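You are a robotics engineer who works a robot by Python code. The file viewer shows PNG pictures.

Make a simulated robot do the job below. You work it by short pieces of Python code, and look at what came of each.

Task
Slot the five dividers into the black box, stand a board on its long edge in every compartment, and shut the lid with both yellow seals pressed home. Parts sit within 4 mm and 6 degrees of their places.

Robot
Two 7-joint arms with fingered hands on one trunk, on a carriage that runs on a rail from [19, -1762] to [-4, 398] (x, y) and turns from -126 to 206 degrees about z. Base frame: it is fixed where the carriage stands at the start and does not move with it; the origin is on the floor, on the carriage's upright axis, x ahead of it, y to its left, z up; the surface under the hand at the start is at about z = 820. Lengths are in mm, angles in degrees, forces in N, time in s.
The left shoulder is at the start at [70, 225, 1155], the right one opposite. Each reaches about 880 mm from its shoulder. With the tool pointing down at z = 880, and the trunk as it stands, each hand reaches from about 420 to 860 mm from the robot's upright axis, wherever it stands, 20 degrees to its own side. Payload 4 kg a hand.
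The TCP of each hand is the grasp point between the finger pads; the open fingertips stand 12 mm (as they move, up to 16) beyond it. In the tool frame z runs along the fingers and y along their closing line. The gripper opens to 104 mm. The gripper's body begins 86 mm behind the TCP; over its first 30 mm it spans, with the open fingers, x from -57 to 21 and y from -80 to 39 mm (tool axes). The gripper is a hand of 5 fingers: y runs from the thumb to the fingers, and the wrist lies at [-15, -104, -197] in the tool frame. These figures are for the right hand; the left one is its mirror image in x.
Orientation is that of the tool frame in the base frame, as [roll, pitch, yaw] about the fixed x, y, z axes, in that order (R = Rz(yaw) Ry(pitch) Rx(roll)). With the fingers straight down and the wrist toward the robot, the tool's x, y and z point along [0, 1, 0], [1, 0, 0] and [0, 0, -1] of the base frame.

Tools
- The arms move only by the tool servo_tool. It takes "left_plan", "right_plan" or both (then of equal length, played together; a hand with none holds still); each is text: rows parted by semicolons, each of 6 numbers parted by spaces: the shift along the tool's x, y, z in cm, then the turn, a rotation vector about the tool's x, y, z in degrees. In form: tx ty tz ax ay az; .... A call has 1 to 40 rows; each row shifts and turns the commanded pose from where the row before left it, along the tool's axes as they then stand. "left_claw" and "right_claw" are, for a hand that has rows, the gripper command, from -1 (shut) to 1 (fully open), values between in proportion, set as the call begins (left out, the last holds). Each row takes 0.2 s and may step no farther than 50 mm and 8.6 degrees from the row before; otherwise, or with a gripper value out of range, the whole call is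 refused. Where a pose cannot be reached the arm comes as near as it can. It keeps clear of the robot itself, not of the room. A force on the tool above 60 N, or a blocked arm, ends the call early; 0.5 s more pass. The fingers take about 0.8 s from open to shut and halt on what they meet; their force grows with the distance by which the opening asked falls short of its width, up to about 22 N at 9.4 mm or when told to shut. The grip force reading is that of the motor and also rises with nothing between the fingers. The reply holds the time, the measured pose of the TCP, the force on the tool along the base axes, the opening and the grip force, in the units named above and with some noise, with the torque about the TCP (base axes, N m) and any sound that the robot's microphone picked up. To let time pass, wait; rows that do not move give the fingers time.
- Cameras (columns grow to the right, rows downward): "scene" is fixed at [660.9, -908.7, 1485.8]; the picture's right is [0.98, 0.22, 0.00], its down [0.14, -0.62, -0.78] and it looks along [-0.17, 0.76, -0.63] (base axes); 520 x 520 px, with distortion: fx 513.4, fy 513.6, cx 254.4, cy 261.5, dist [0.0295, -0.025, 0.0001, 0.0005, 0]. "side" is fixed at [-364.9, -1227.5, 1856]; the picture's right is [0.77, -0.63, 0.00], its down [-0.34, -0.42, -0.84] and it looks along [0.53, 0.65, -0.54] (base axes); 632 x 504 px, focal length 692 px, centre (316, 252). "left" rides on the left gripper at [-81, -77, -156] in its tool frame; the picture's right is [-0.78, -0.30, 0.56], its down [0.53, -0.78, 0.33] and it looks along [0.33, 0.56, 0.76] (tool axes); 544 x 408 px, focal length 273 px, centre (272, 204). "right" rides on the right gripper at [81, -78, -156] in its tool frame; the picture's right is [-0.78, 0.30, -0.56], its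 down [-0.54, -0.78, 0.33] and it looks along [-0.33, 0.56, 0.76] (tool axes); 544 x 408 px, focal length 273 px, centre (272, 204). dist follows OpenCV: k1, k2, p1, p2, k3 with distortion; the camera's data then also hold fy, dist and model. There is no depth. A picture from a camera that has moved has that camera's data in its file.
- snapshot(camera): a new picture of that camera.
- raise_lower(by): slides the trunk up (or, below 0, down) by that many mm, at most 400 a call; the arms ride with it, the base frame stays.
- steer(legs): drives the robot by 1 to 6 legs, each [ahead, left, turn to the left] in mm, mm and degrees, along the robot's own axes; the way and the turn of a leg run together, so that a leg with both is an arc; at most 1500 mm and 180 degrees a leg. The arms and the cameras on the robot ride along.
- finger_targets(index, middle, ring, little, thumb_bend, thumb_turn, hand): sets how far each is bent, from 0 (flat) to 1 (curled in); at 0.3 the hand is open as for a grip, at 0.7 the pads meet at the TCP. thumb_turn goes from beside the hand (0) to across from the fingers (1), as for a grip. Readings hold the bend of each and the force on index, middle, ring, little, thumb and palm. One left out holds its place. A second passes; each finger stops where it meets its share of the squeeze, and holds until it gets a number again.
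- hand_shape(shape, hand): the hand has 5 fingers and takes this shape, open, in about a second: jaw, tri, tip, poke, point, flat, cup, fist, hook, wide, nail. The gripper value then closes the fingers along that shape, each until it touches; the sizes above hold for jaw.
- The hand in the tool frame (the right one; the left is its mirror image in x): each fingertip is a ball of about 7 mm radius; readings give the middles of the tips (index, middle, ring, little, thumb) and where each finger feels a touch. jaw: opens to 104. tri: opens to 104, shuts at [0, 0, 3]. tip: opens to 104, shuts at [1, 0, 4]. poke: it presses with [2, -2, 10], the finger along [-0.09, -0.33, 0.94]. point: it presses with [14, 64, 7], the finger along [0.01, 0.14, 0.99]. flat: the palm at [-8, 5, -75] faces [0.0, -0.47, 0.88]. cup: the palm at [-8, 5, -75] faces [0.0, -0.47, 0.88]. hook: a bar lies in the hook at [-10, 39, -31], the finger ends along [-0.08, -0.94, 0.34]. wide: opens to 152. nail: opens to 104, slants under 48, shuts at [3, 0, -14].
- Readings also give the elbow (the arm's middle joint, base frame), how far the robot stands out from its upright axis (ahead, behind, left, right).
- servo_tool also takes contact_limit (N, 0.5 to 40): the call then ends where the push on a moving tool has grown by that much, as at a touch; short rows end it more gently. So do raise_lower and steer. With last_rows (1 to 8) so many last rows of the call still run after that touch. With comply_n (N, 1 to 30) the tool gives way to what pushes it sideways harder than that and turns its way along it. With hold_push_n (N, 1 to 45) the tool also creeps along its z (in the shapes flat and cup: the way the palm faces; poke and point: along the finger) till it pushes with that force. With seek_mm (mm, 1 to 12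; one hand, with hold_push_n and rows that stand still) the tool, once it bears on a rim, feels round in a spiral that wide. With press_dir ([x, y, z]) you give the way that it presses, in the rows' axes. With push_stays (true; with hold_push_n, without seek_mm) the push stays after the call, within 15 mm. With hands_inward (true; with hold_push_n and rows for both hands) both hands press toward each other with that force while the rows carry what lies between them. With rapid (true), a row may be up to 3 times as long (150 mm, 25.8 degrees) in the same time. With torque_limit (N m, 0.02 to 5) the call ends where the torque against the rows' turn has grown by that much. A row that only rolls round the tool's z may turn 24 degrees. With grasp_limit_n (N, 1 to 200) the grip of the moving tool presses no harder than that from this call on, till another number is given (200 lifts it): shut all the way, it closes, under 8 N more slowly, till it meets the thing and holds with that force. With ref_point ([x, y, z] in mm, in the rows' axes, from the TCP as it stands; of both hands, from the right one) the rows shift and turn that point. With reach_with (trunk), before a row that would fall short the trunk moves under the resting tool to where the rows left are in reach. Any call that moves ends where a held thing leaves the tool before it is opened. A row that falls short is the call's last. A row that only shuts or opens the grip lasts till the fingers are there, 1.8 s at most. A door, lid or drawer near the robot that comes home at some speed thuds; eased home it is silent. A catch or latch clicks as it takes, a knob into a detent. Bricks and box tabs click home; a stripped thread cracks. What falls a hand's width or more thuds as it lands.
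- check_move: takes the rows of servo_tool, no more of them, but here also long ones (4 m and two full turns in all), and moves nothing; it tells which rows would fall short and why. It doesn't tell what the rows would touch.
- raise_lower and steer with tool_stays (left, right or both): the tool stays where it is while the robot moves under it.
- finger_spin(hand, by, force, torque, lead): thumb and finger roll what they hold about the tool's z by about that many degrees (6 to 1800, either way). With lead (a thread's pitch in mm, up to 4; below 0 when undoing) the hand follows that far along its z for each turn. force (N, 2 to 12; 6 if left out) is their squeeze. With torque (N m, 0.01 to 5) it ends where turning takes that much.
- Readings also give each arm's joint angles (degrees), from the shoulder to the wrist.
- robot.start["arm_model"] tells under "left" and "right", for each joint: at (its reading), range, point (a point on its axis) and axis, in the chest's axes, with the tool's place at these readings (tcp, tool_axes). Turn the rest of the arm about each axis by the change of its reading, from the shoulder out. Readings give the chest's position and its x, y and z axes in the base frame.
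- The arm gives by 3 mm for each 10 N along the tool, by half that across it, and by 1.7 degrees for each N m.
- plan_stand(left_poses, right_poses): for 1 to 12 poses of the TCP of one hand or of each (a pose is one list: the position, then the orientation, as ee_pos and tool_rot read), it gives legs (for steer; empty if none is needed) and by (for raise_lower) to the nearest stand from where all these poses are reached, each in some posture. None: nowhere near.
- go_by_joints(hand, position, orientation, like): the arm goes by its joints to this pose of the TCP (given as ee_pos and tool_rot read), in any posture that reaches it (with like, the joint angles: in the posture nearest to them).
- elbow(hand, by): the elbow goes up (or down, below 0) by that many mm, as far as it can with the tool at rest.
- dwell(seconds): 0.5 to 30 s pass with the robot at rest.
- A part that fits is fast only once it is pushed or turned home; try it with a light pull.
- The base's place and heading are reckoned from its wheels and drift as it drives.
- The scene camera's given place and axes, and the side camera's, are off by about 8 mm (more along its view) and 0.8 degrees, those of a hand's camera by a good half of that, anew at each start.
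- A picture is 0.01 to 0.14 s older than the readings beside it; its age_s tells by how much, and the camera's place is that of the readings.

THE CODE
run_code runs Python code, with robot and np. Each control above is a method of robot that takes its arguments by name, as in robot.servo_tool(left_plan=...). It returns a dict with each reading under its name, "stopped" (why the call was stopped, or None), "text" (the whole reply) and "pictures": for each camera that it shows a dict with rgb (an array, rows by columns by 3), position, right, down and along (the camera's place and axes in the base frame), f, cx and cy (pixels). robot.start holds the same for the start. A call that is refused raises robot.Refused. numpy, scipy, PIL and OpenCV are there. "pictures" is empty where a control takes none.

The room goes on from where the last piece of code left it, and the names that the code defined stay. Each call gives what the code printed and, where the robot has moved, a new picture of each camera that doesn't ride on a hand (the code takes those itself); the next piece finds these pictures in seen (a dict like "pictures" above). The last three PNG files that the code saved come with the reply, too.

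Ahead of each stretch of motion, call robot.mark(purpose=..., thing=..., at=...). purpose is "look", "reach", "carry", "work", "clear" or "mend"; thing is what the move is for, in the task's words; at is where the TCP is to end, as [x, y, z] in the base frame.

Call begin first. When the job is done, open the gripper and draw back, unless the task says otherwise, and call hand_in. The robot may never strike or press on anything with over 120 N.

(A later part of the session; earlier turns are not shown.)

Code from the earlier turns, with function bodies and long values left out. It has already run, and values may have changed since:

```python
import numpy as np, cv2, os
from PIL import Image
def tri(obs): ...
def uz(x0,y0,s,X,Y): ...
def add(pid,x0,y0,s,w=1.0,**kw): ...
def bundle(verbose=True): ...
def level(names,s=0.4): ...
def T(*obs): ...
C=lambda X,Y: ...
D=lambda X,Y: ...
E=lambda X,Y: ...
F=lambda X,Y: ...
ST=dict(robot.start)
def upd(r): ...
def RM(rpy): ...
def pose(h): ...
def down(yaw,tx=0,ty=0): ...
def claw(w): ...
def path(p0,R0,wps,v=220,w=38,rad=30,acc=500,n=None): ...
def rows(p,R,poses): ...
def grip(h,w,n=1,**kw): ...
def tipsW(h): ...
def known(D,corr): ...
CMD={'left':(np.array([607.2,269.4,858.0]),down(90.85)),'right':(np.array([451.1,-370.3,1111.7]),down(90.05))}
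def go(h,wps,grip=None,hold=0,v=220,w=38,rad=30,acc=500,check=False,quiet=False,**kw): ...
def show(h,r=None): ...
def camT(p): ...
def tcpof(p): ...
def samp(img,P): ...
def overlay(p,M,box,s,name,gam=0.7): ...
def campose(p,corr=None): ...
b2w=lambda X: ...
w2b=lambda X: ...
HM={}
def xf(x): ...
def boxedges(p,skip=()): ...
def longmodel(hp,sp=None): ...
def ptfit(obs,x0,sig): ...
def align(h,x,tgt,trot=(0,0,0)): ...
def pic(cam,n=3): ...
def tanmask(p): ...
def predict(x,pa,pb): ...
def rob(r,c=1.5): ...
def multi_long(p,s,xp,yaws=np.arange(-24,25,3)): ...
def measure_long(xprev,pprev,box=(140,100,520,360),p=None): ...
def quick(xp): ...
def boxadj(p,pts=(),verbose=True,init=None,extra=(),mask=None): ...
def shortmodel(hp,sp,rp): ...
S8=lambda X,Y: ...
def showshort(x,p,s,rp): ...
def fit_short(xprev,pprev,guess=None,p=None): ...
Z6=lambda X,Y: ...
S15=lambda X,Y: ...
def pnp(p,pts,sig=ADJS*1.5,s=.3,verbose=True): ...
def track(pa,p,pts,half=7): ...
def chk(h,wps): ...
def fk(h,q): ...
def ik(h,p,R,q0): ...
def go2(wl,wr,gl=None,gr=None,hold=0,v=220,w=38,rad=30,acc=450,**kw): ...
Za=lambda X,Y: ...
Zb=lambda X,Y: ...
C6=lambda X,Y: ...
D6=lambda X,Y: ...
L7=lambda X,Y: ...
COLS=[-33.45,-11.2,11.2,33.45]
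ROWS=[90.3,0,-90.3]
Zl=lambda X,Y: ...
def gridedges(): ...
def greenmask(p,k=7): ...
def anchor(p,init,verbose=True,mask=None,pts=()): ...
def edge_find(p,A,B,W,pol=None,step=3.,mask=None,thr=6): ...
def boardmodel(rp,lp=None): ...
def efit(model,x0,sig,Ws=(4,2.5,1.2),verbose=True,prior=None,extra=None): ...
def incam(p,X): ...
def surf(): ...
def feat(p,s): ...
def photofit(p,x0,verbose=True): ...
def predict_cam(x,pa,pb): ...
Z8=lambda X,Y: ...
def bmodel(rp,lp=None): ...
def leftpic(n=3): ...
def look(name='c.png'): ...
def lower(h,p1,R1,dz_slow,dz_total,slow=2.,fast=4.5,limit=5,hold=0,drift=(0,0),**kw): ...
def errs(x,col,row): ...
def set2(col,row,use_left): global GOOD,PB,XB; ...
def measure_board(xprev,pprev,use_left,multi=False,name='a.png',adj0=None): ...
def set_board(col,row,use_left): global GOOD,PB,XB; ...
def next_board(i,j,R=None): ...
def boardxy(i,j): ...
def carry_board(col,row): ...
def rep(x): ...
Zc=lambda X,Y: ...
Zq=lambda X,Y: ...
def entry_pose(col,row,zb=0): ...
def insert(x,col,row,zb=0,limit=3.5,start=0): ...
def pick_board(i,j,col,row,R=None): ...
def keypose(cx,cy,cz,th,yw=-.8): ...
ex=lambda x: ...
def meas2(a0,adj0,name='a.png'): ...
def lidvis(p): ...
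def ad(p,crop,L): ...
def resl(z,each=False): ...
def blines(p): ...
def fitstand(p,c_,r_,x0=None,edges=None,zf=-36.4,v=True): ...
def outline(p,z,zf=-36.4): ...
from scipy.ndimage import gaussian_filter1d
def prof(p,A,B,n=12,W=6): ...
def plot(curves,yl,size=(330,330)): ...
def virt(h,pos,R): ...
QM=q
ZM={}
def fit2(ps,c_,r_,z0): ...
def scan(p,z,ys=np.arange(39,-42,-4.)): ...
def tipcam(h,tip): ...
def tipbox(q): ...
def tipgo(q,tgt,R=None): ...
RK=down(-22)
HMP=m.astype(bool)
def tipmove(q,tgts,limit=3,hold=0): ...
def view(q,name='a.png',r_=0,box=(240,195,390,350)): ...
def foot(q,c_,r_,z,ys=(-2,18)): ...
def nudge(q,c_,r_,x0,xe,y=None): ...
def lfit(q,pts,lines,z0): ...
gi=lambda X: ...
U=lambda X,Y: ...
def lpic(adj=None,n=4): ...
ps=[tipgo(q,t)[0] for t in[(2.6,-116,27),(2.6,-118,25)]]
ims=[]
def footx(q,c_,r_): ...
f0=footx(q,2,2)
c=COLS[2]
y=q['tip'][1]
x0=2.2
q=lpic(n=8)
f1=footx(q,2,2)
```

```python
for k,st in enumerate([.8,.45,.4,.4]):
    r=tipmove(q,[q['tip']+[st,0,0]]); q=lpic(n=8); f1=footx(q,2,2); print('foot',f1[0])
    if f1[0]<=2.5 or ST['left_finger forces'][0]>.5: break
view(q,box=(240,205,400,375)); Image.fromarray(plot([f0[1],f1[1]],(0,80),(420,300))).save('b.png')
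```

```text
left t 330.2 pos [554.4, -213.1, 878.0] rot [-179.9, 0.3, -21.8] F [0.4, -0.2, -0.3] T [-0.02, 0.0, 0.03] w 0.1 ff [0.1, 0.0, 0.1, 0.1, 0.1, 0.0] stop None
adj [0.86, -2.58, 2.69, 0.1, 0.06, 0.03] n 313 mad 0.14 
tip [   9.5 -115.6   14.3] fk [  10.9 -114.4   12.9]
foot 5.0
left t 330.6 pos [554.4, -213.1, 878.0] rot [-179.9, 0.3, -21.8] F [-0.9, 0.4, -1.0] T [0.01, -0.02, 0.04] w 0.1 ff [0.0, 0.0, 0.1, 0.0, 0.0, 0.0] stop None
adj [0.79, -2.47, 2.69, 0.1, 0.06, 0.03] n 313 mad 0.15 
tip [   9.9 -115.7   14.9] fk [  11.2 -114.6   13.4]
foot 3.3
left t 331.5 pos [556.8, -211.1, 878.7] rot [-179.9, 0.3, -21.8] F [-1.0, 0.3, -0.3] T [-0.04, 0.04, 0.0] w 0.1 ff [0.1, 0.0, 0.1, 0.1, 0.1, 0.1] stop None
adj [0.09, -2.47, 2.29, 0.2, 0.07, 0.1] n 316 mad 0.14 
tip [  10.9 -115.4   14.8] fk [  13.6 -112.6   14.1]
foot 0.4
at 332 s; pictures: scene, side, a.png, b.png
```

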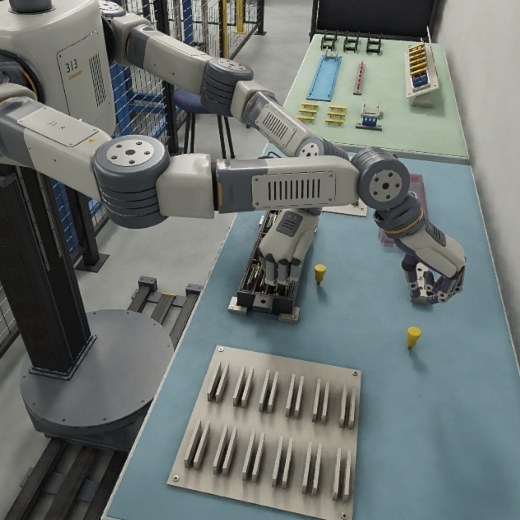

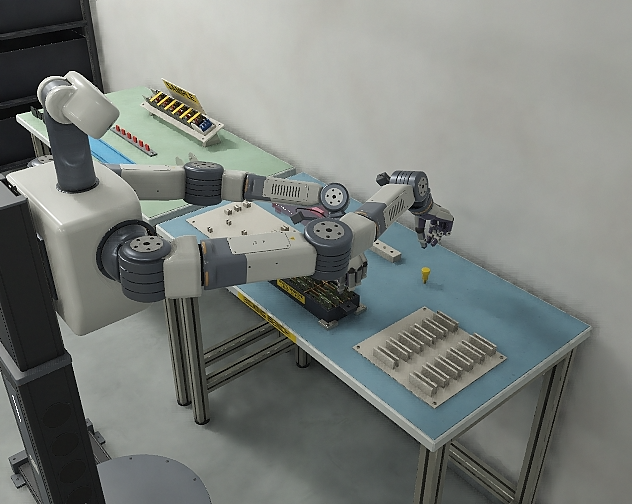

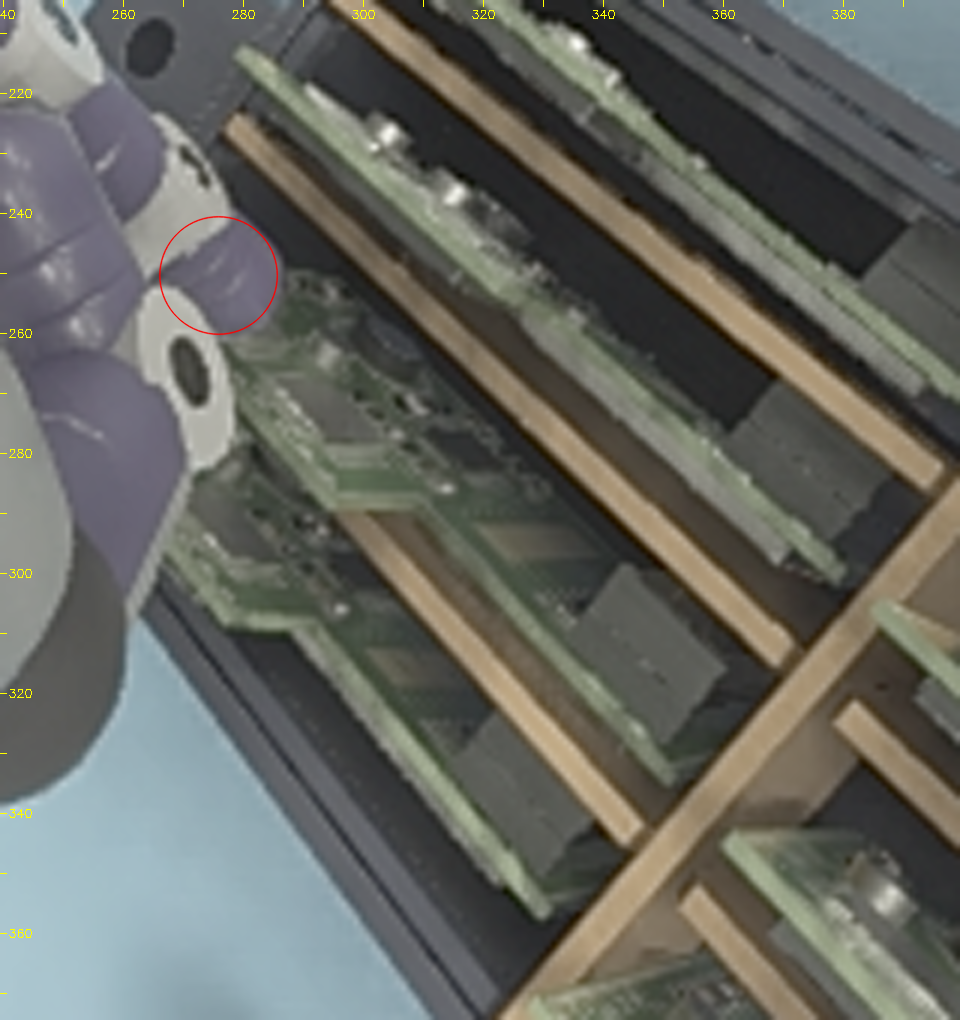

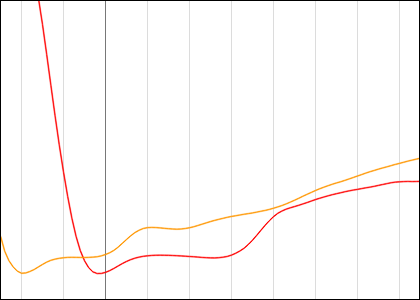

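```python
y=q['tip'][1]
ps=[tipgo(q,t)[0] for t in[(4.5,y,15.5),(4.5,y,27),(14,y+12,27)]]
go('left',[(a,None) for a in ps],v=50,acc=200,rad=4,hold=1,quiet=True)
q=lpic(n=8); view(q,box=(240,195,400,365)); print(footx(q,2,2)[0])
for l0 in(-1,7): fitstand(q,2,2,x0=np.array([COLS[2]+.5,ROWS[2],l0,0]),edges=[([0,40,35.5],[0,7,35.5]),([0,3,50.9],[0,-4,50.9])])
```

```text
adj [0.81, -3.03, 2.05, -0.01, 0.24, 0.14] n 327 mad 0.25 
tip [  14.5 -102.7   27.6] fk [  16.9 -100.9   26.7]
0.7
2 2 x-centre 0.5 lean -1.0 yaw 0.0 conn top -11.5 shield bot 4.2 4.2 tab end -0.4 [0, 0] [0 0]
2 2 x-centre -0.1 lean 7.5 yaw -0.0 conn top -7.2 shield bot 4.2 4.1 tab end 6.5 [16, 3] [0.1 0.1]
at 333 s; pictures: scene, side, a.png
```

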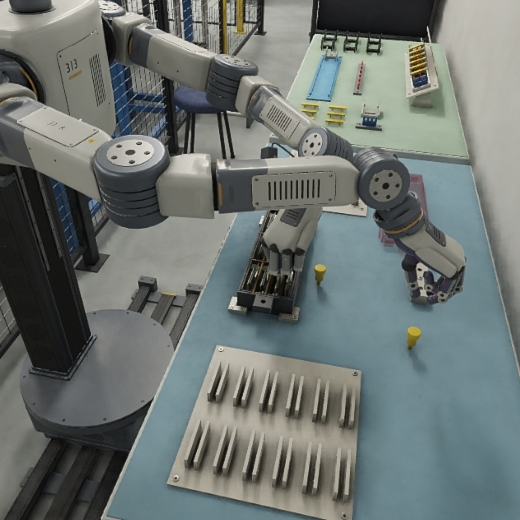

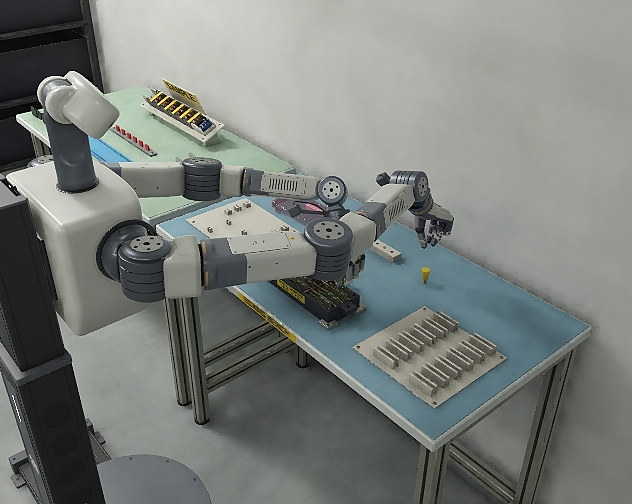

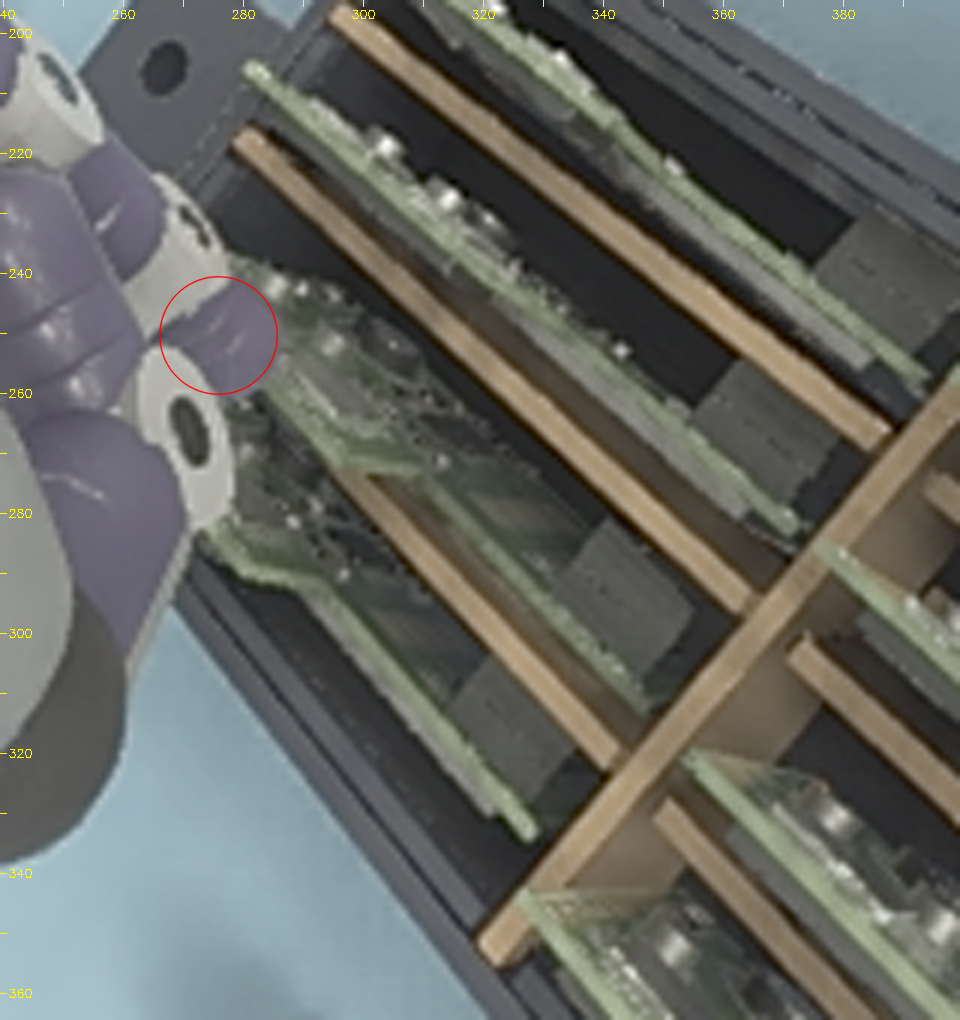

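```python
y=-98
ps=[tipgo(q,t)[0] for t in[(26,y,27),(26,y,23.5)]]
go('left',[(a,None) for a in ps],v=50,acc=200,rad=3,hold=1,quiet=True)
q=lpic(); y=q['tip'][1]
r=tipmove(q,[(25.6,y,20.6),(24.2,y,19.7),(22.4,y,20),(20.8,y,20.3),(19.6,y,20.4)],limit=4)
q=lpic(n=8); view(q)
for l0 in(0,5): fitstand(q,2,2,x0=np.array([COLS[2]+1,ROWS[2],l0,0]),edges=[([0,40,35.5],[0,7,35.5]),([0,3,50.9],[0,-6,50.9])])
```

```text
adj [-0.79, -2.84, 2.4, 0.07, 0.11, 0.11] n 355 mad 0.29 
tip [ 26.1 -99.2  24.1] fk [ 27.7 -99.2  23. ]
left t 335.5 pos [564.6, -196.6, 883.2] rot [180.0, 0.2, -21.7] F [0.0, 0.5, -0.7] T [0.0, 0.01, 0.02] w 0.1 ff [0.0, 0.0, 0.1, 0.0, 0.1, 0.1] stop None
adj [-1.04, -2.94, 1.77, 0.07, 0.11, 0.1] n 341 mad 0.41 
tip [ 19.  -99.9  19.7] fk [ 21.5 -98.2  18.6]
2 2 x-centre 1.6 lean -1.4 yaw -1.1 conn top -9.9 shield bot 6.0 4.6 tab end -0.5 [16, 3] [0.1 0.1]
2 2 x-centre 1.0 lean 5.0 yaw 0.0 conn top -7.6 shield bot 5.1 5.1 tab end 5.4 [0, 0] [0 0]
at 336 s; pictures: scene, side, a.png
```

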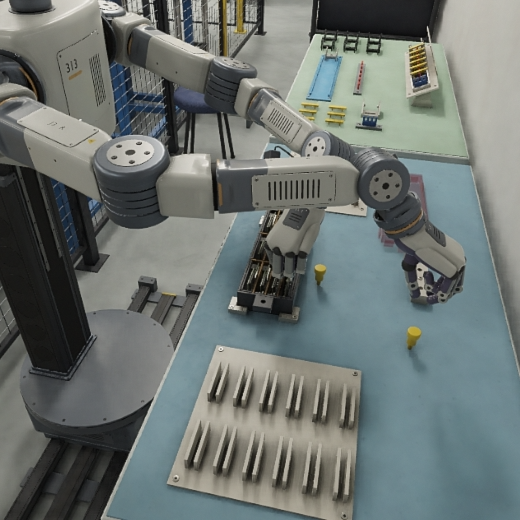

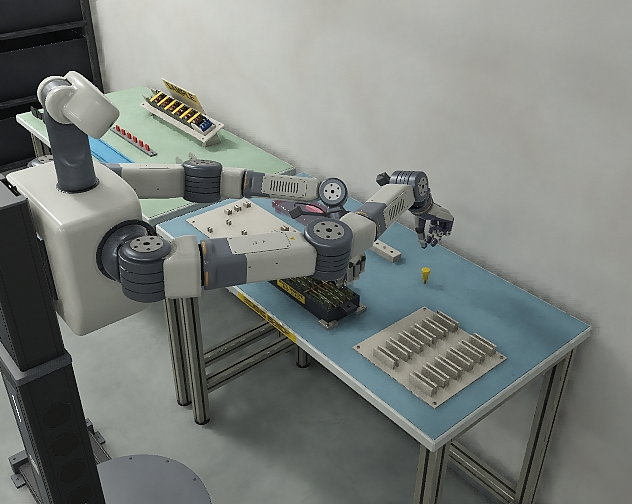

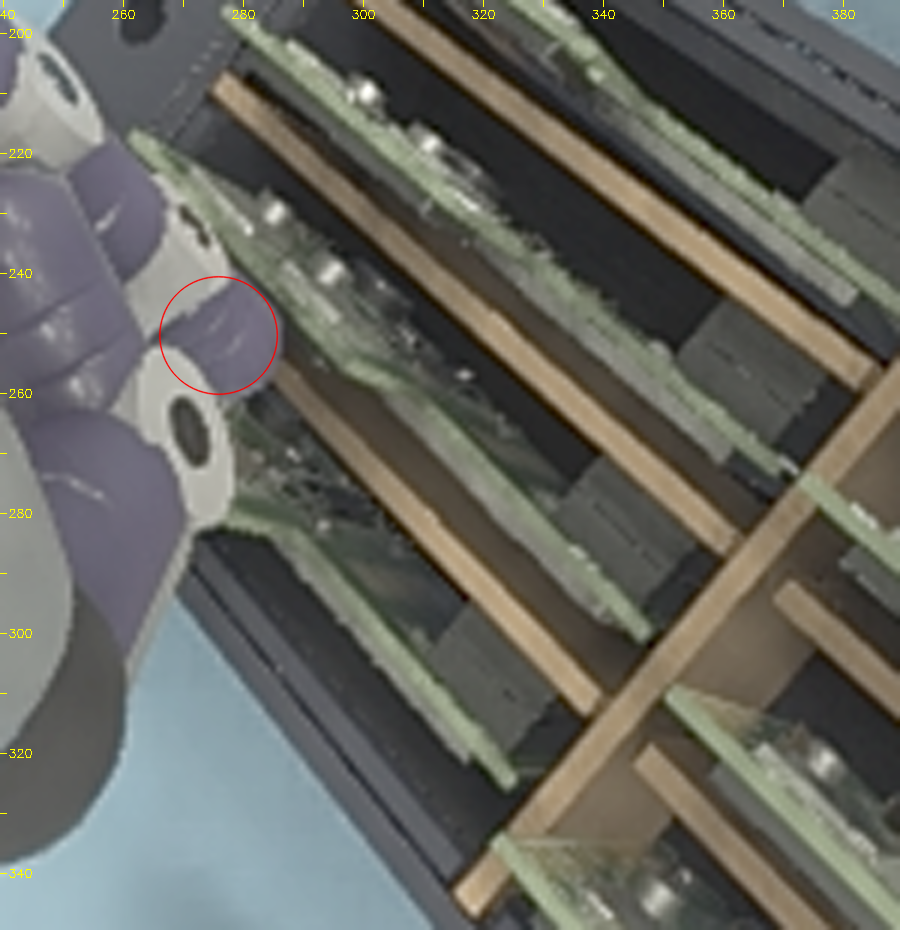

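```python
a=tipgo(q,(19.5,y,38))[0]; t=b2w([72,45,62]); robot.mark(purpose='clear',thing='boards',at=list(t))
go('left',[(a,None),(t,down(-5))],v=180,acc=400,rad=10,hold=1)
q=pic('left',12); sv=HM['left']; HM['left']=HMP; anchor(q,QM['adj']); HM['left']=sv; QF=q; M=[]; ZF={}
for r_ in range(3):
    for c_ in range(4):
        z,m=fitstand(q,c_,r_,x0=np.array([COLS[c_]+3.3,ROWS[r_],-3,-.7])); M+=m; ZF[(c_,r_)]=z
overlay(q,M,(250,60,544,370),4,'a.png',.6);
```

```text
left t 337.5 pos [612.5, -50.6, 922.6] rot [-179.9, 0.0, -5.4] F [1.1, -0.6, -0.4] T [0.03, 0.01, -0.01] w 0.1 ff [0.0, 0.0, 0.1, 0.0, 0.0, 0.0] stop None
adj [0.13, -3.83, 2.51, -0.12, -0.2, 0.23] n 432 mad 0.30 
0 0 x-centre 5.0 lean -4.4 yaw -1.2 conn top -8.1 shield bot 9.2 7.8 tab end 0.2 [22, 2, 22] [0.1 0.  0.1]
1 0 x-centre 5.3 lean -5.7 yaw -0.1 conn top -9.2 shield bot 8.8 8.6 tab end 0.2 [21, 2, 21] [0.1 0.3 0.2]
2 0 x-centre 0.7 lean 0.4 yaw -1.1 conn top -9.8 shield bot 5.2 3.9 tab end 0.2 [20, 2, 20] [0.1 0.2 0.2]
3 0 x-centre 2.3 lean -2.2 yaw 0.0 conn top -10.3 shield bot 6.0 6.0 tab end 0.4 [19, 2, 20] [0.1 0.1 0.1]
0 1 x-centre 5.1 lean -4.0 yaw -0.7 conn top -8.1 shield bot 9.0 8.2 tab end 1.1 [12, 2, 13] [0.1 0.2 0. ]
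1 1 x-centre 4.6 lean -4.8 yaw -0.9 conn top -8.8 shield bot 8.7 7.5 tab end -0.3 [12, 2, 12] [0.1 0.2 0.1]
2 1 x-centre 4.7 lean -4.9 yaw 0.5 conn top -9.7 shield bot 7.9 8.5 tab end 0.8 [11, 2, 12] [0.1 0.1 0.1]
3 1 x-centre 3.9 lean -4.1 yaw 0.2 conn top -9.9 shield bot 7.3 7.5 tab end 0.4 [11, 2, 12] [0.1 0.2 0.1]
0 2 x-centre 4.5 lean -3.7 yaw -2.0 conn top -7.7 shield bot 9.3 6.9 tab end -0.2 [8, 2, 7] [0.  0.1 0. ]
1 2 x-centre 5.0 lean -4.2 yaw 0.1 conn top -8.8 shield bot 8.4 8.6 tab end 1.3 [8, 2, 8] [0.1 0.1 0.1]
2 2 x-centre 3.5 lean -3.8 yaw -1.3 conn top -9.2 shield bot 7.8 6.2 tab end -0.8 [7, 2, 8] [0.1 0.1 0.2]
3 2 x-centre 2.3 lean -1.6 yaw -0.4 conn top -9.8 shield bot 6.2 5.8 tab end 0.6 [7, 2, 7] [0.1 0.1 0.1]
at 338 s; pictures: scene, side, a.png
```

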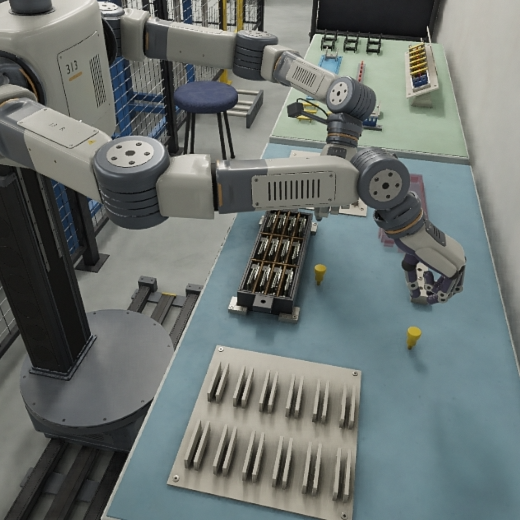

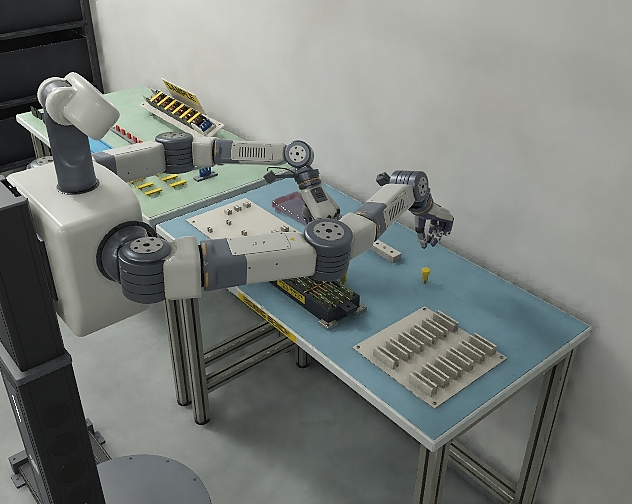

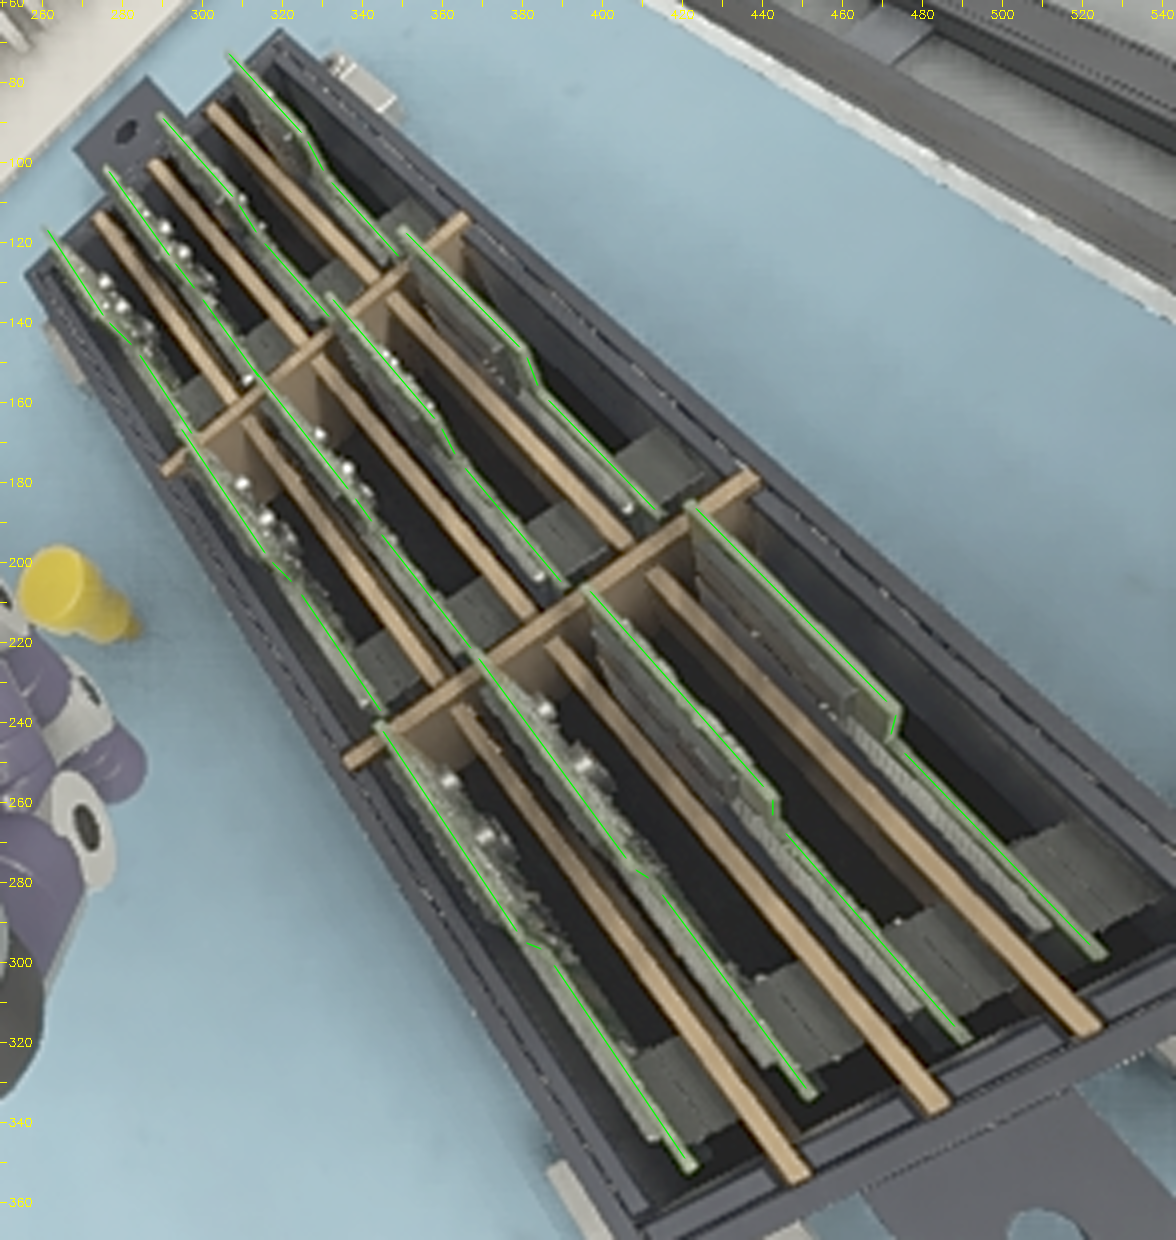

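```python
q=QF; q['tip']=tipbox(q); q['cmd']=CMD['left']; c=COLS[1]; y=66
tp,_=tipgo(q,[-21,y,25],RK); robot.mark(purpose='mend',thing='leaning board',at=list(tp))
go('left',[(tp+[2,0,12],RK),(tp,RK)],hold=1,v=150,acc=350,rad=10,quiet=True)
q=lpic(n=8); f0=footx(q,1,0); print('foot',f0[0]); y=q['tip'][1]; x0=-19.7
r=tipmove(q,[(x0,y,21.5),(x0,y,18),(x0+.2,y,15.3),(x0+1.4,y,14.2)]+[(x,y,14.2) for x in np.linspace(x0+1.4,c-1.2,4)[1:]])
q=lpic(n=8); view(q,box=(240,205,400,375)); f1=footx(q,1,0); print('foot',f1[0]); Image.fromarray(plot([f0[1],f1[1]],(0,80),(420,300))).save('b.png')
```

```text
adj [-0.36, -2.82, 3.57, 0.03, -0.04, 0.18] n 135 mad 0.35 
tip [-17.   68.3  24.9] fk [-15.3  70.8  23.3]
foot 3.4
left t 340.9 pos [529.2, -30.0, 879.9] rot [-180.0, 0.0, -22.1] F [-0.5, -0.7, 0.0] T [0.01, 0.01, 0.03] w 0.1 ff [0.1, 0.1, 0.0, 0.1, 0.0, 0.0] stop None
adj [-0.0, -3.36, 3.23, 0.07, -0.04, 0.14] n 129 mad 0.35 
tip [-14.5  66.   15.1] fk [-12.4  68.8  15.2]
foot 3.2
at 341 s; pictures: scene, side, a.png, b.png
```

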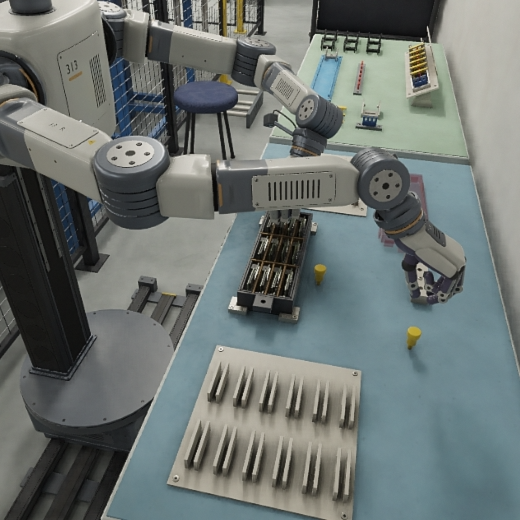

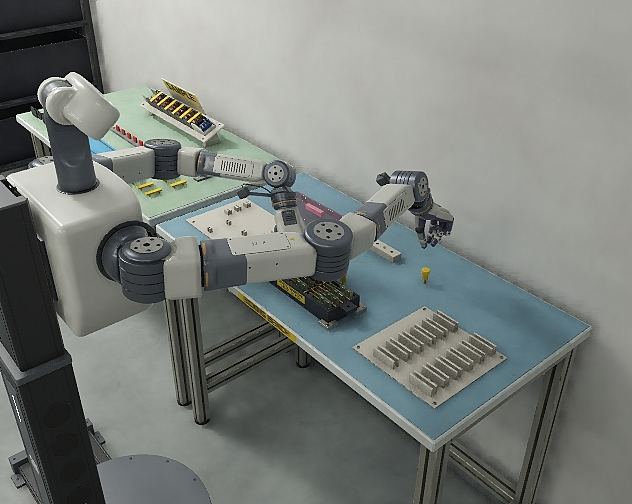

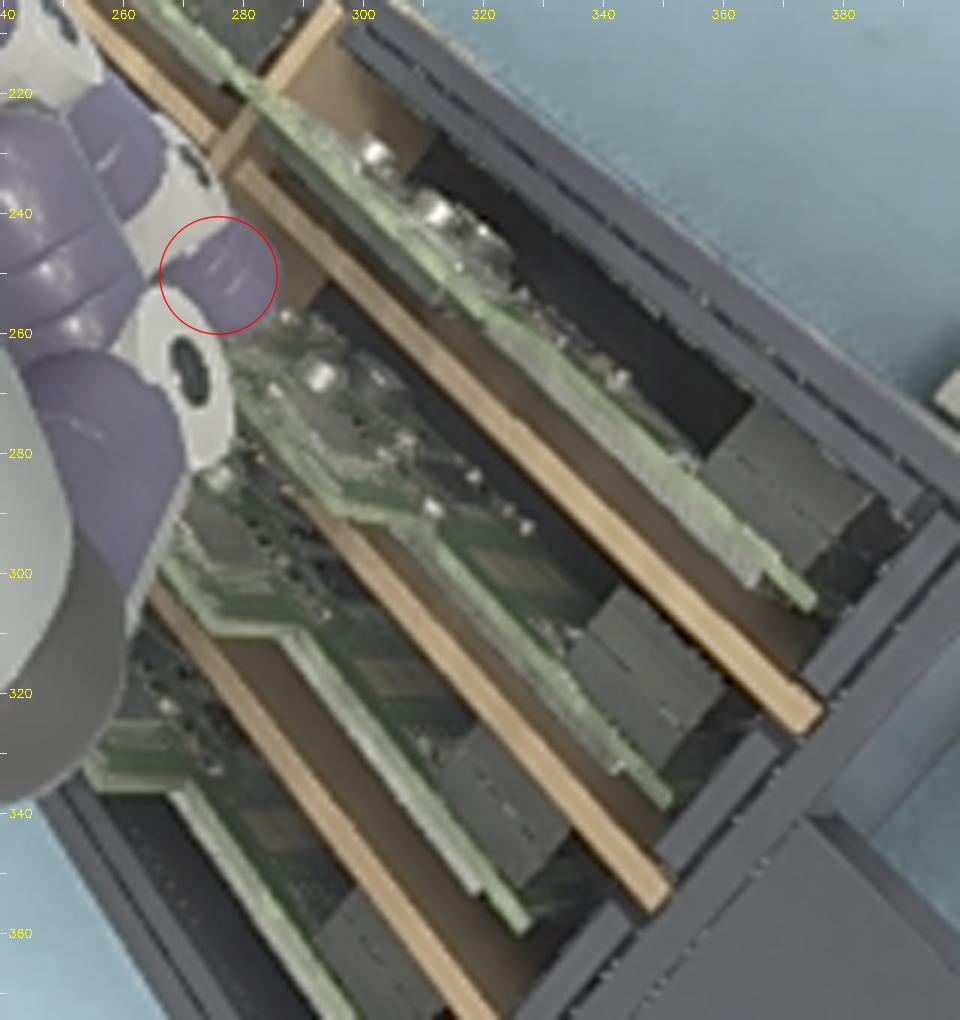

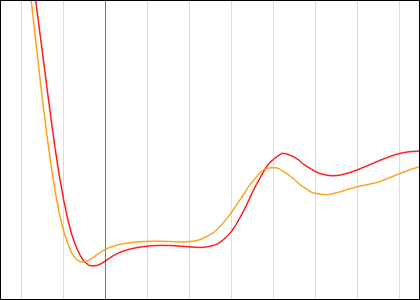

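```python
r=tipmove(q,[q['tip']+[1.2,0,-.3],q['tip']+[2.25,0,-.5]]); q=lpic(n=8); f1=footx(q,1,0); print('foot',f1[0])
view(q,box=(240,205,400,375)); Image.fromarray(plot([f0[1],f1[1]],(0,80),(420,300))).save('b.png')
```

```text
left t 341.6 pos [531.1, -30.6, 878.2] rot [-180.0, 0.0, -22.1] F [0.4, 0.0, 1.0] T [0.02, 0.01, 0.0] w 0.1 ff [0.0, 0.0, 0.0, 0.0, 0.0, 0.0] stop None
adj [0.1, -2.43, 4.23, 0.07, 0.0, 0.28] n 127 mad 0.21 
tip [-12.3  66.7  14.2] fk [-10.5  68.1  13.5]
foot 3.3
at 342 s; pictures: scene, side, a.png, b.png
```

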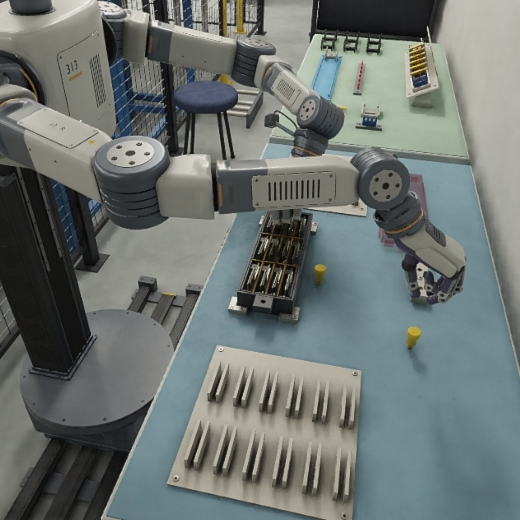

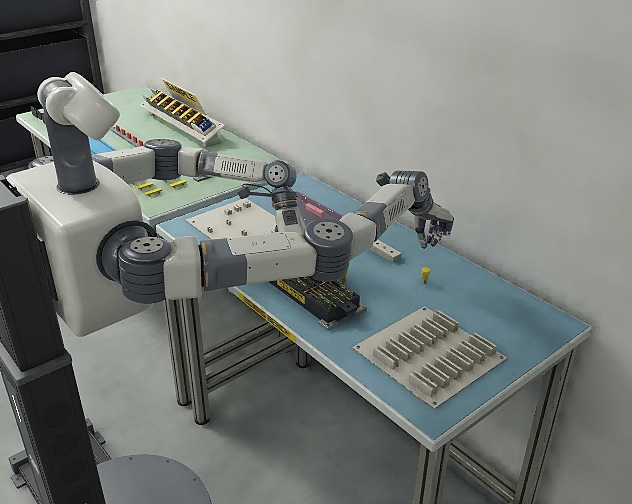

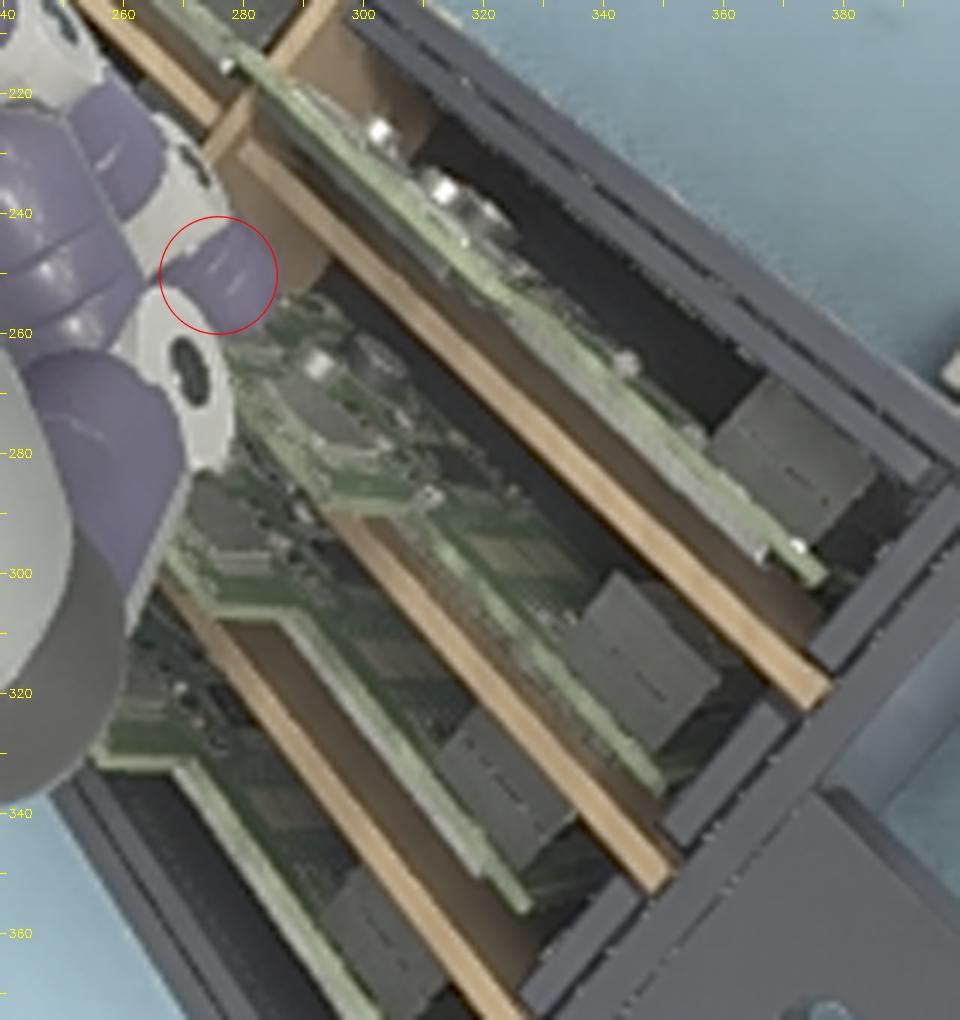

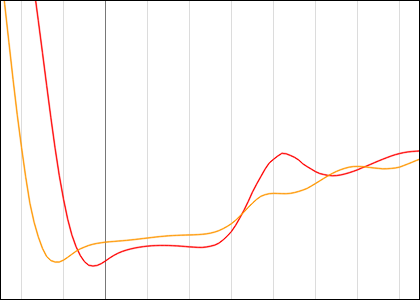

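```python
for st in(.6,.3):
    r=tipmove(q,[q['tip']+[st,0,0]],hold=1); q=lpic(n=8); f1=footx(q,1,0); print('foot',f1[0])
    if f1[0]<2.6: break
view(q,box=(240,205,400,375)); Image.fromarray(plot([f0[1],f1[1]],(0,80),(420,300))).save('b.png')
```

```text
left t 342.2 pos [531.0, -30.7, 878.2] rot [-180.0, 0.0, -22.1] F [0.2, 0.3, -0.5] T [0.01, -0.02, -0.03] w 0.1 ff [0.0, 0.0, 0.1, 0.0, 0.0, 0.1] stop None
adj [0.08, -2.41, 4.19, 0.07, 0.01, 0.28] n 127 mad 0.24 
tip [-12.4  66.6  14.2] fk [-10.6  68.   13.5]
foot 3.4
left t 342.8 pos [530.6, -30.4, 877.6] rot [-180.0, 0.0, -22.1] F [0.0, -0.9, 0.9] T [0.0, -0.01, -0.01] w 0.1 ff [0.2, 0.1, 0.0, 0.0, 0.0, 0.1] stop None
adj [-0.91, -4.39, 2.98, 0.06, -0.1, 0.28] n 132 mad 0.16 
tip [-12.1  65.6  14.1] fk [-11.   68.3  12.9]
foot 3.2
at 344 s; pictures: scene, side, a.png, b.png
```

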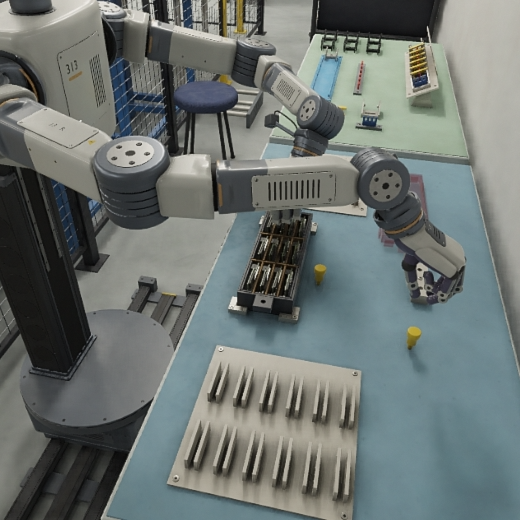

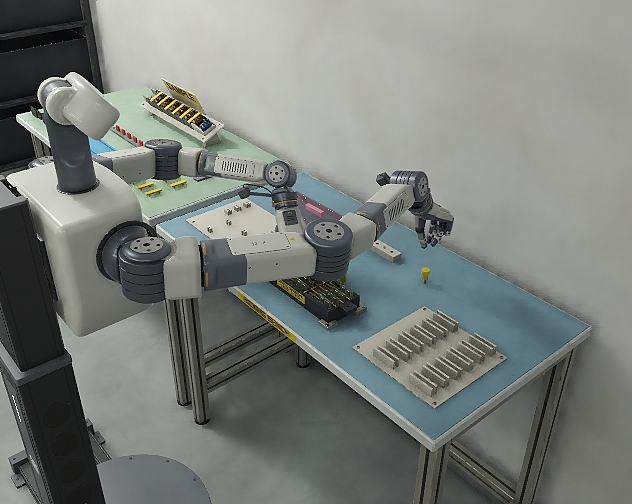

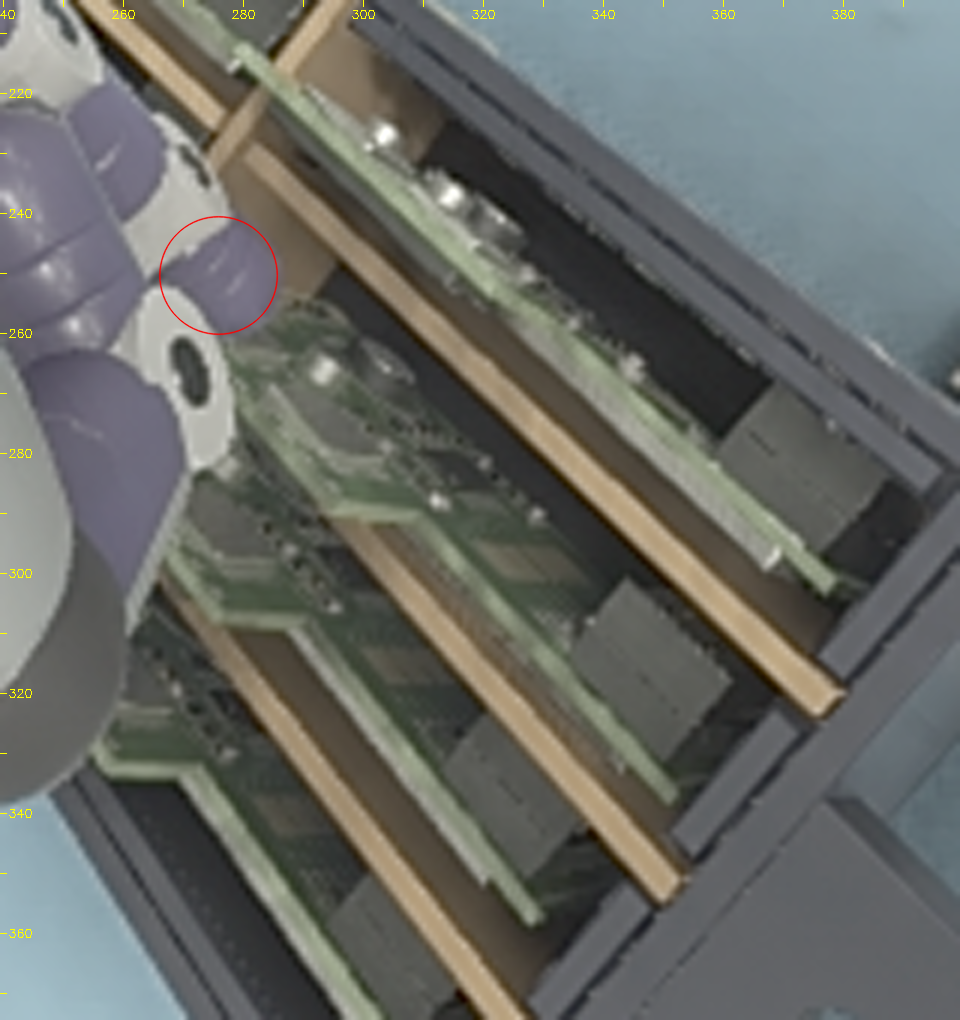

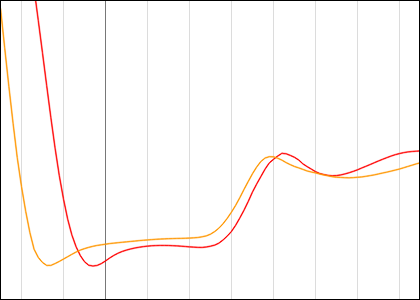

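```python
r=tipmove(q,[q['tip']+[.85,0,0]]); q=lpic(n=8); f1=footx(q,1,0); print('foot',f1[0])
view(q,box=(240,205,400,375)); Image.fromarray(plot([f0[1],f1[1]],(0,80),(420,300))).save('b.png')
```

```text
left t 347.1 pos [533.0, -29.4, 880.5] rot [-180.0, 0.0, -22.1] F [0.4, 0.2, 0.2] T [0.01, 0.02, -0.05] w 0.1 ff [0.0, 0.0, 0.1, 0.1, 0.0, 0.1] stop None
adj [0.47, -3.79, 3.93, -0.03, 0.02, 0.34] n 134 mad 0.16 
tip [-10.9  65.5  14.5] fk [-8.1 69.  14.9]
foot 0.5
at 347 s; pictures: scene, side, a.png, b.png
```

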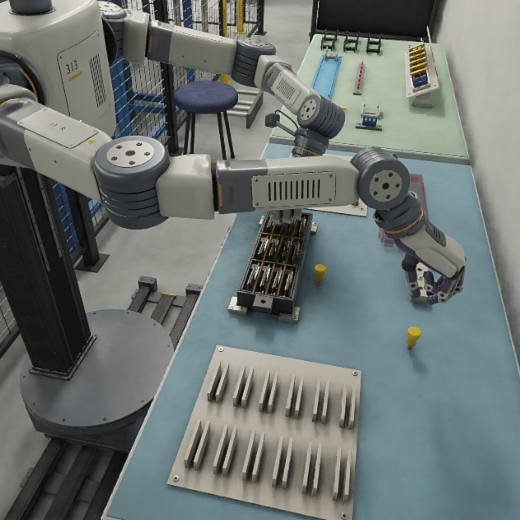

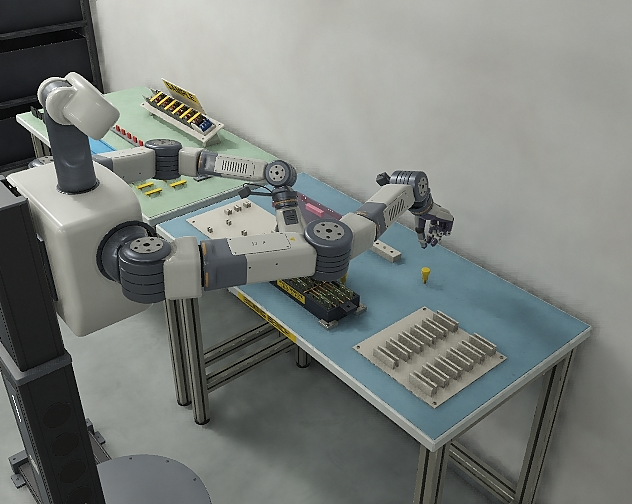

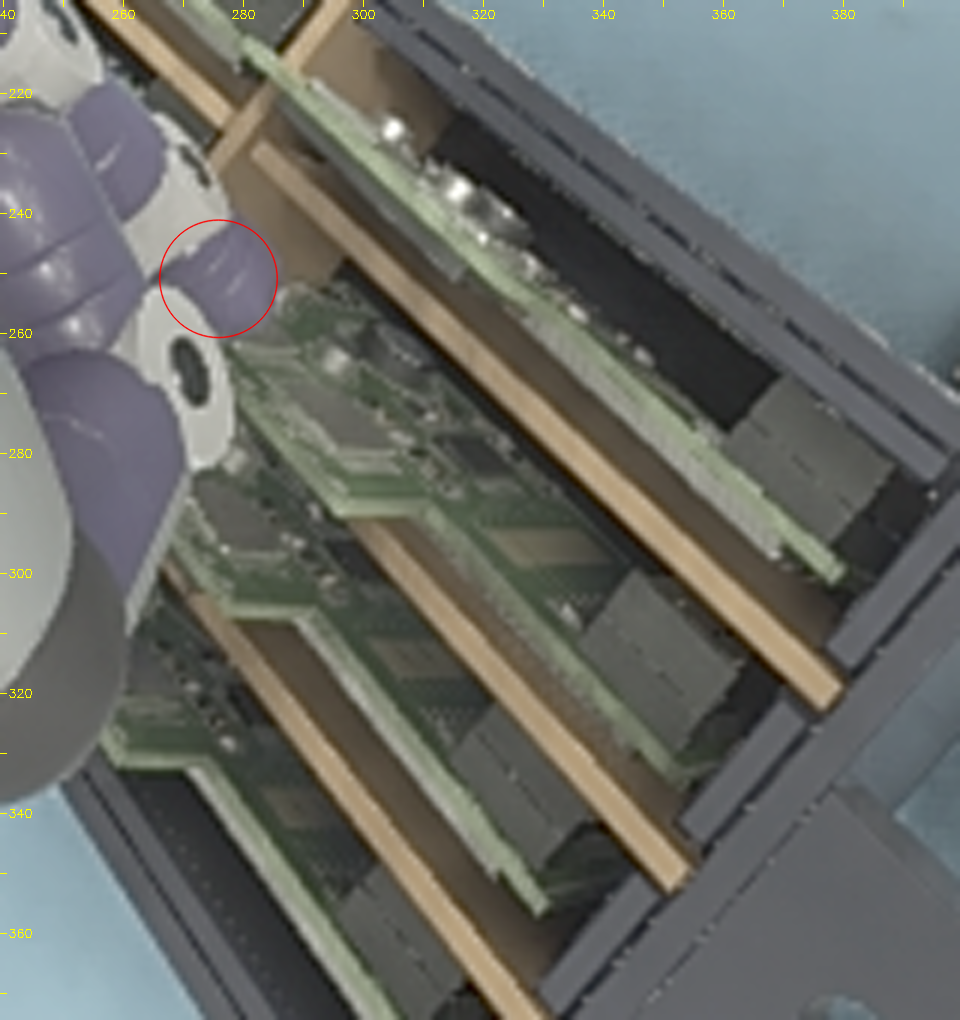

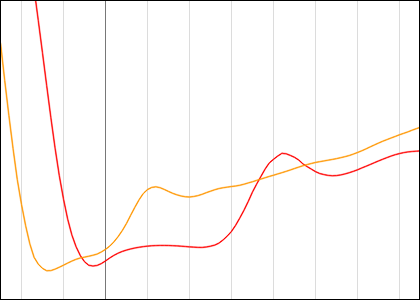

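```python
c=COLS[1]; y=q['tip'][1]
ps=[tipgo(q,t)[0] for t in[(c-5,y,15.5),(c-5,y,27),(c+14.8,82,27),(c+14.8,82,23.5)]]
go('left',[(a,None) for a in ps],v=50,acc=200,rad=4,hold=1,quiet=True)
q=lpic(); y=q['tip'][1]; z,_=fitstand(q,1,0,x0=np.array([c,ROWS[0],7,0]),edges=[([0,40,35.5],[0,7,35.5]),([0,3,50.9],[0,-6,50.9])])
if z[2]>3:
    r=tipmove(q,[(c+14.4,y,20.6),(c+13,y,19.7),(c+11.4,y,20),(c+10.1,y,20.3),(c+9.,y,20.4)],limit=4)
q=lpic(n=8); view(q)
for l0 in(0,5): fitstand(q,1,0,x0=np.array([c+1,ROWS[0],l0,0]),edges=[([0,40,35.5],[0,7,35.5]),([0,3,50.9],[0,-6,50.9])])
```

```text
adj [-0.69, -3.48, 3.69, 0.04, -0.03, 0.21] n 162 mad 0.20 
tip [ 4.9 84.5 22.8] fk [ 6.4 87.4 22.6]
1 0 x-centre 0.1 lean 7.7 yaw 0.0 conn top -6.9 shield bot 4.4 4.5 tab end 7.0 [15, 2] [0.1 0.1]
left t 350.1 pos [538.7, -13.4, 884.3] rot [-180.0, 0.0, -22.1] F [0.1, -0.3, 0.2] T [0.0, -0.01, 0.0] w 0.1 ff [0.0, 0.0, 0.0, 0.0, 0.0, 0.0] stop None
adj [-1.24, -3.12, 2.62, 0.04, -0.11, 0.21] n 150 mad 0.20 
tip [-3.1 83.6 19.3] fk [-1.6 86.  19. ]
1 0 x-centre 3.0 lean -2.6 yaw -0.7 conn top -9.4 shield bot 7.1 6.2 tab end 0.3 [16, 3] [0.1 0.2]
1 0 x-centre 1.0 lean 5.0 yaw 0.0 conn top -7.6 shield bot 5.1 5.1 tab end 5.4 [0, 0] [0 0]
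at 350 s; pictures: scene, side, a.png
```

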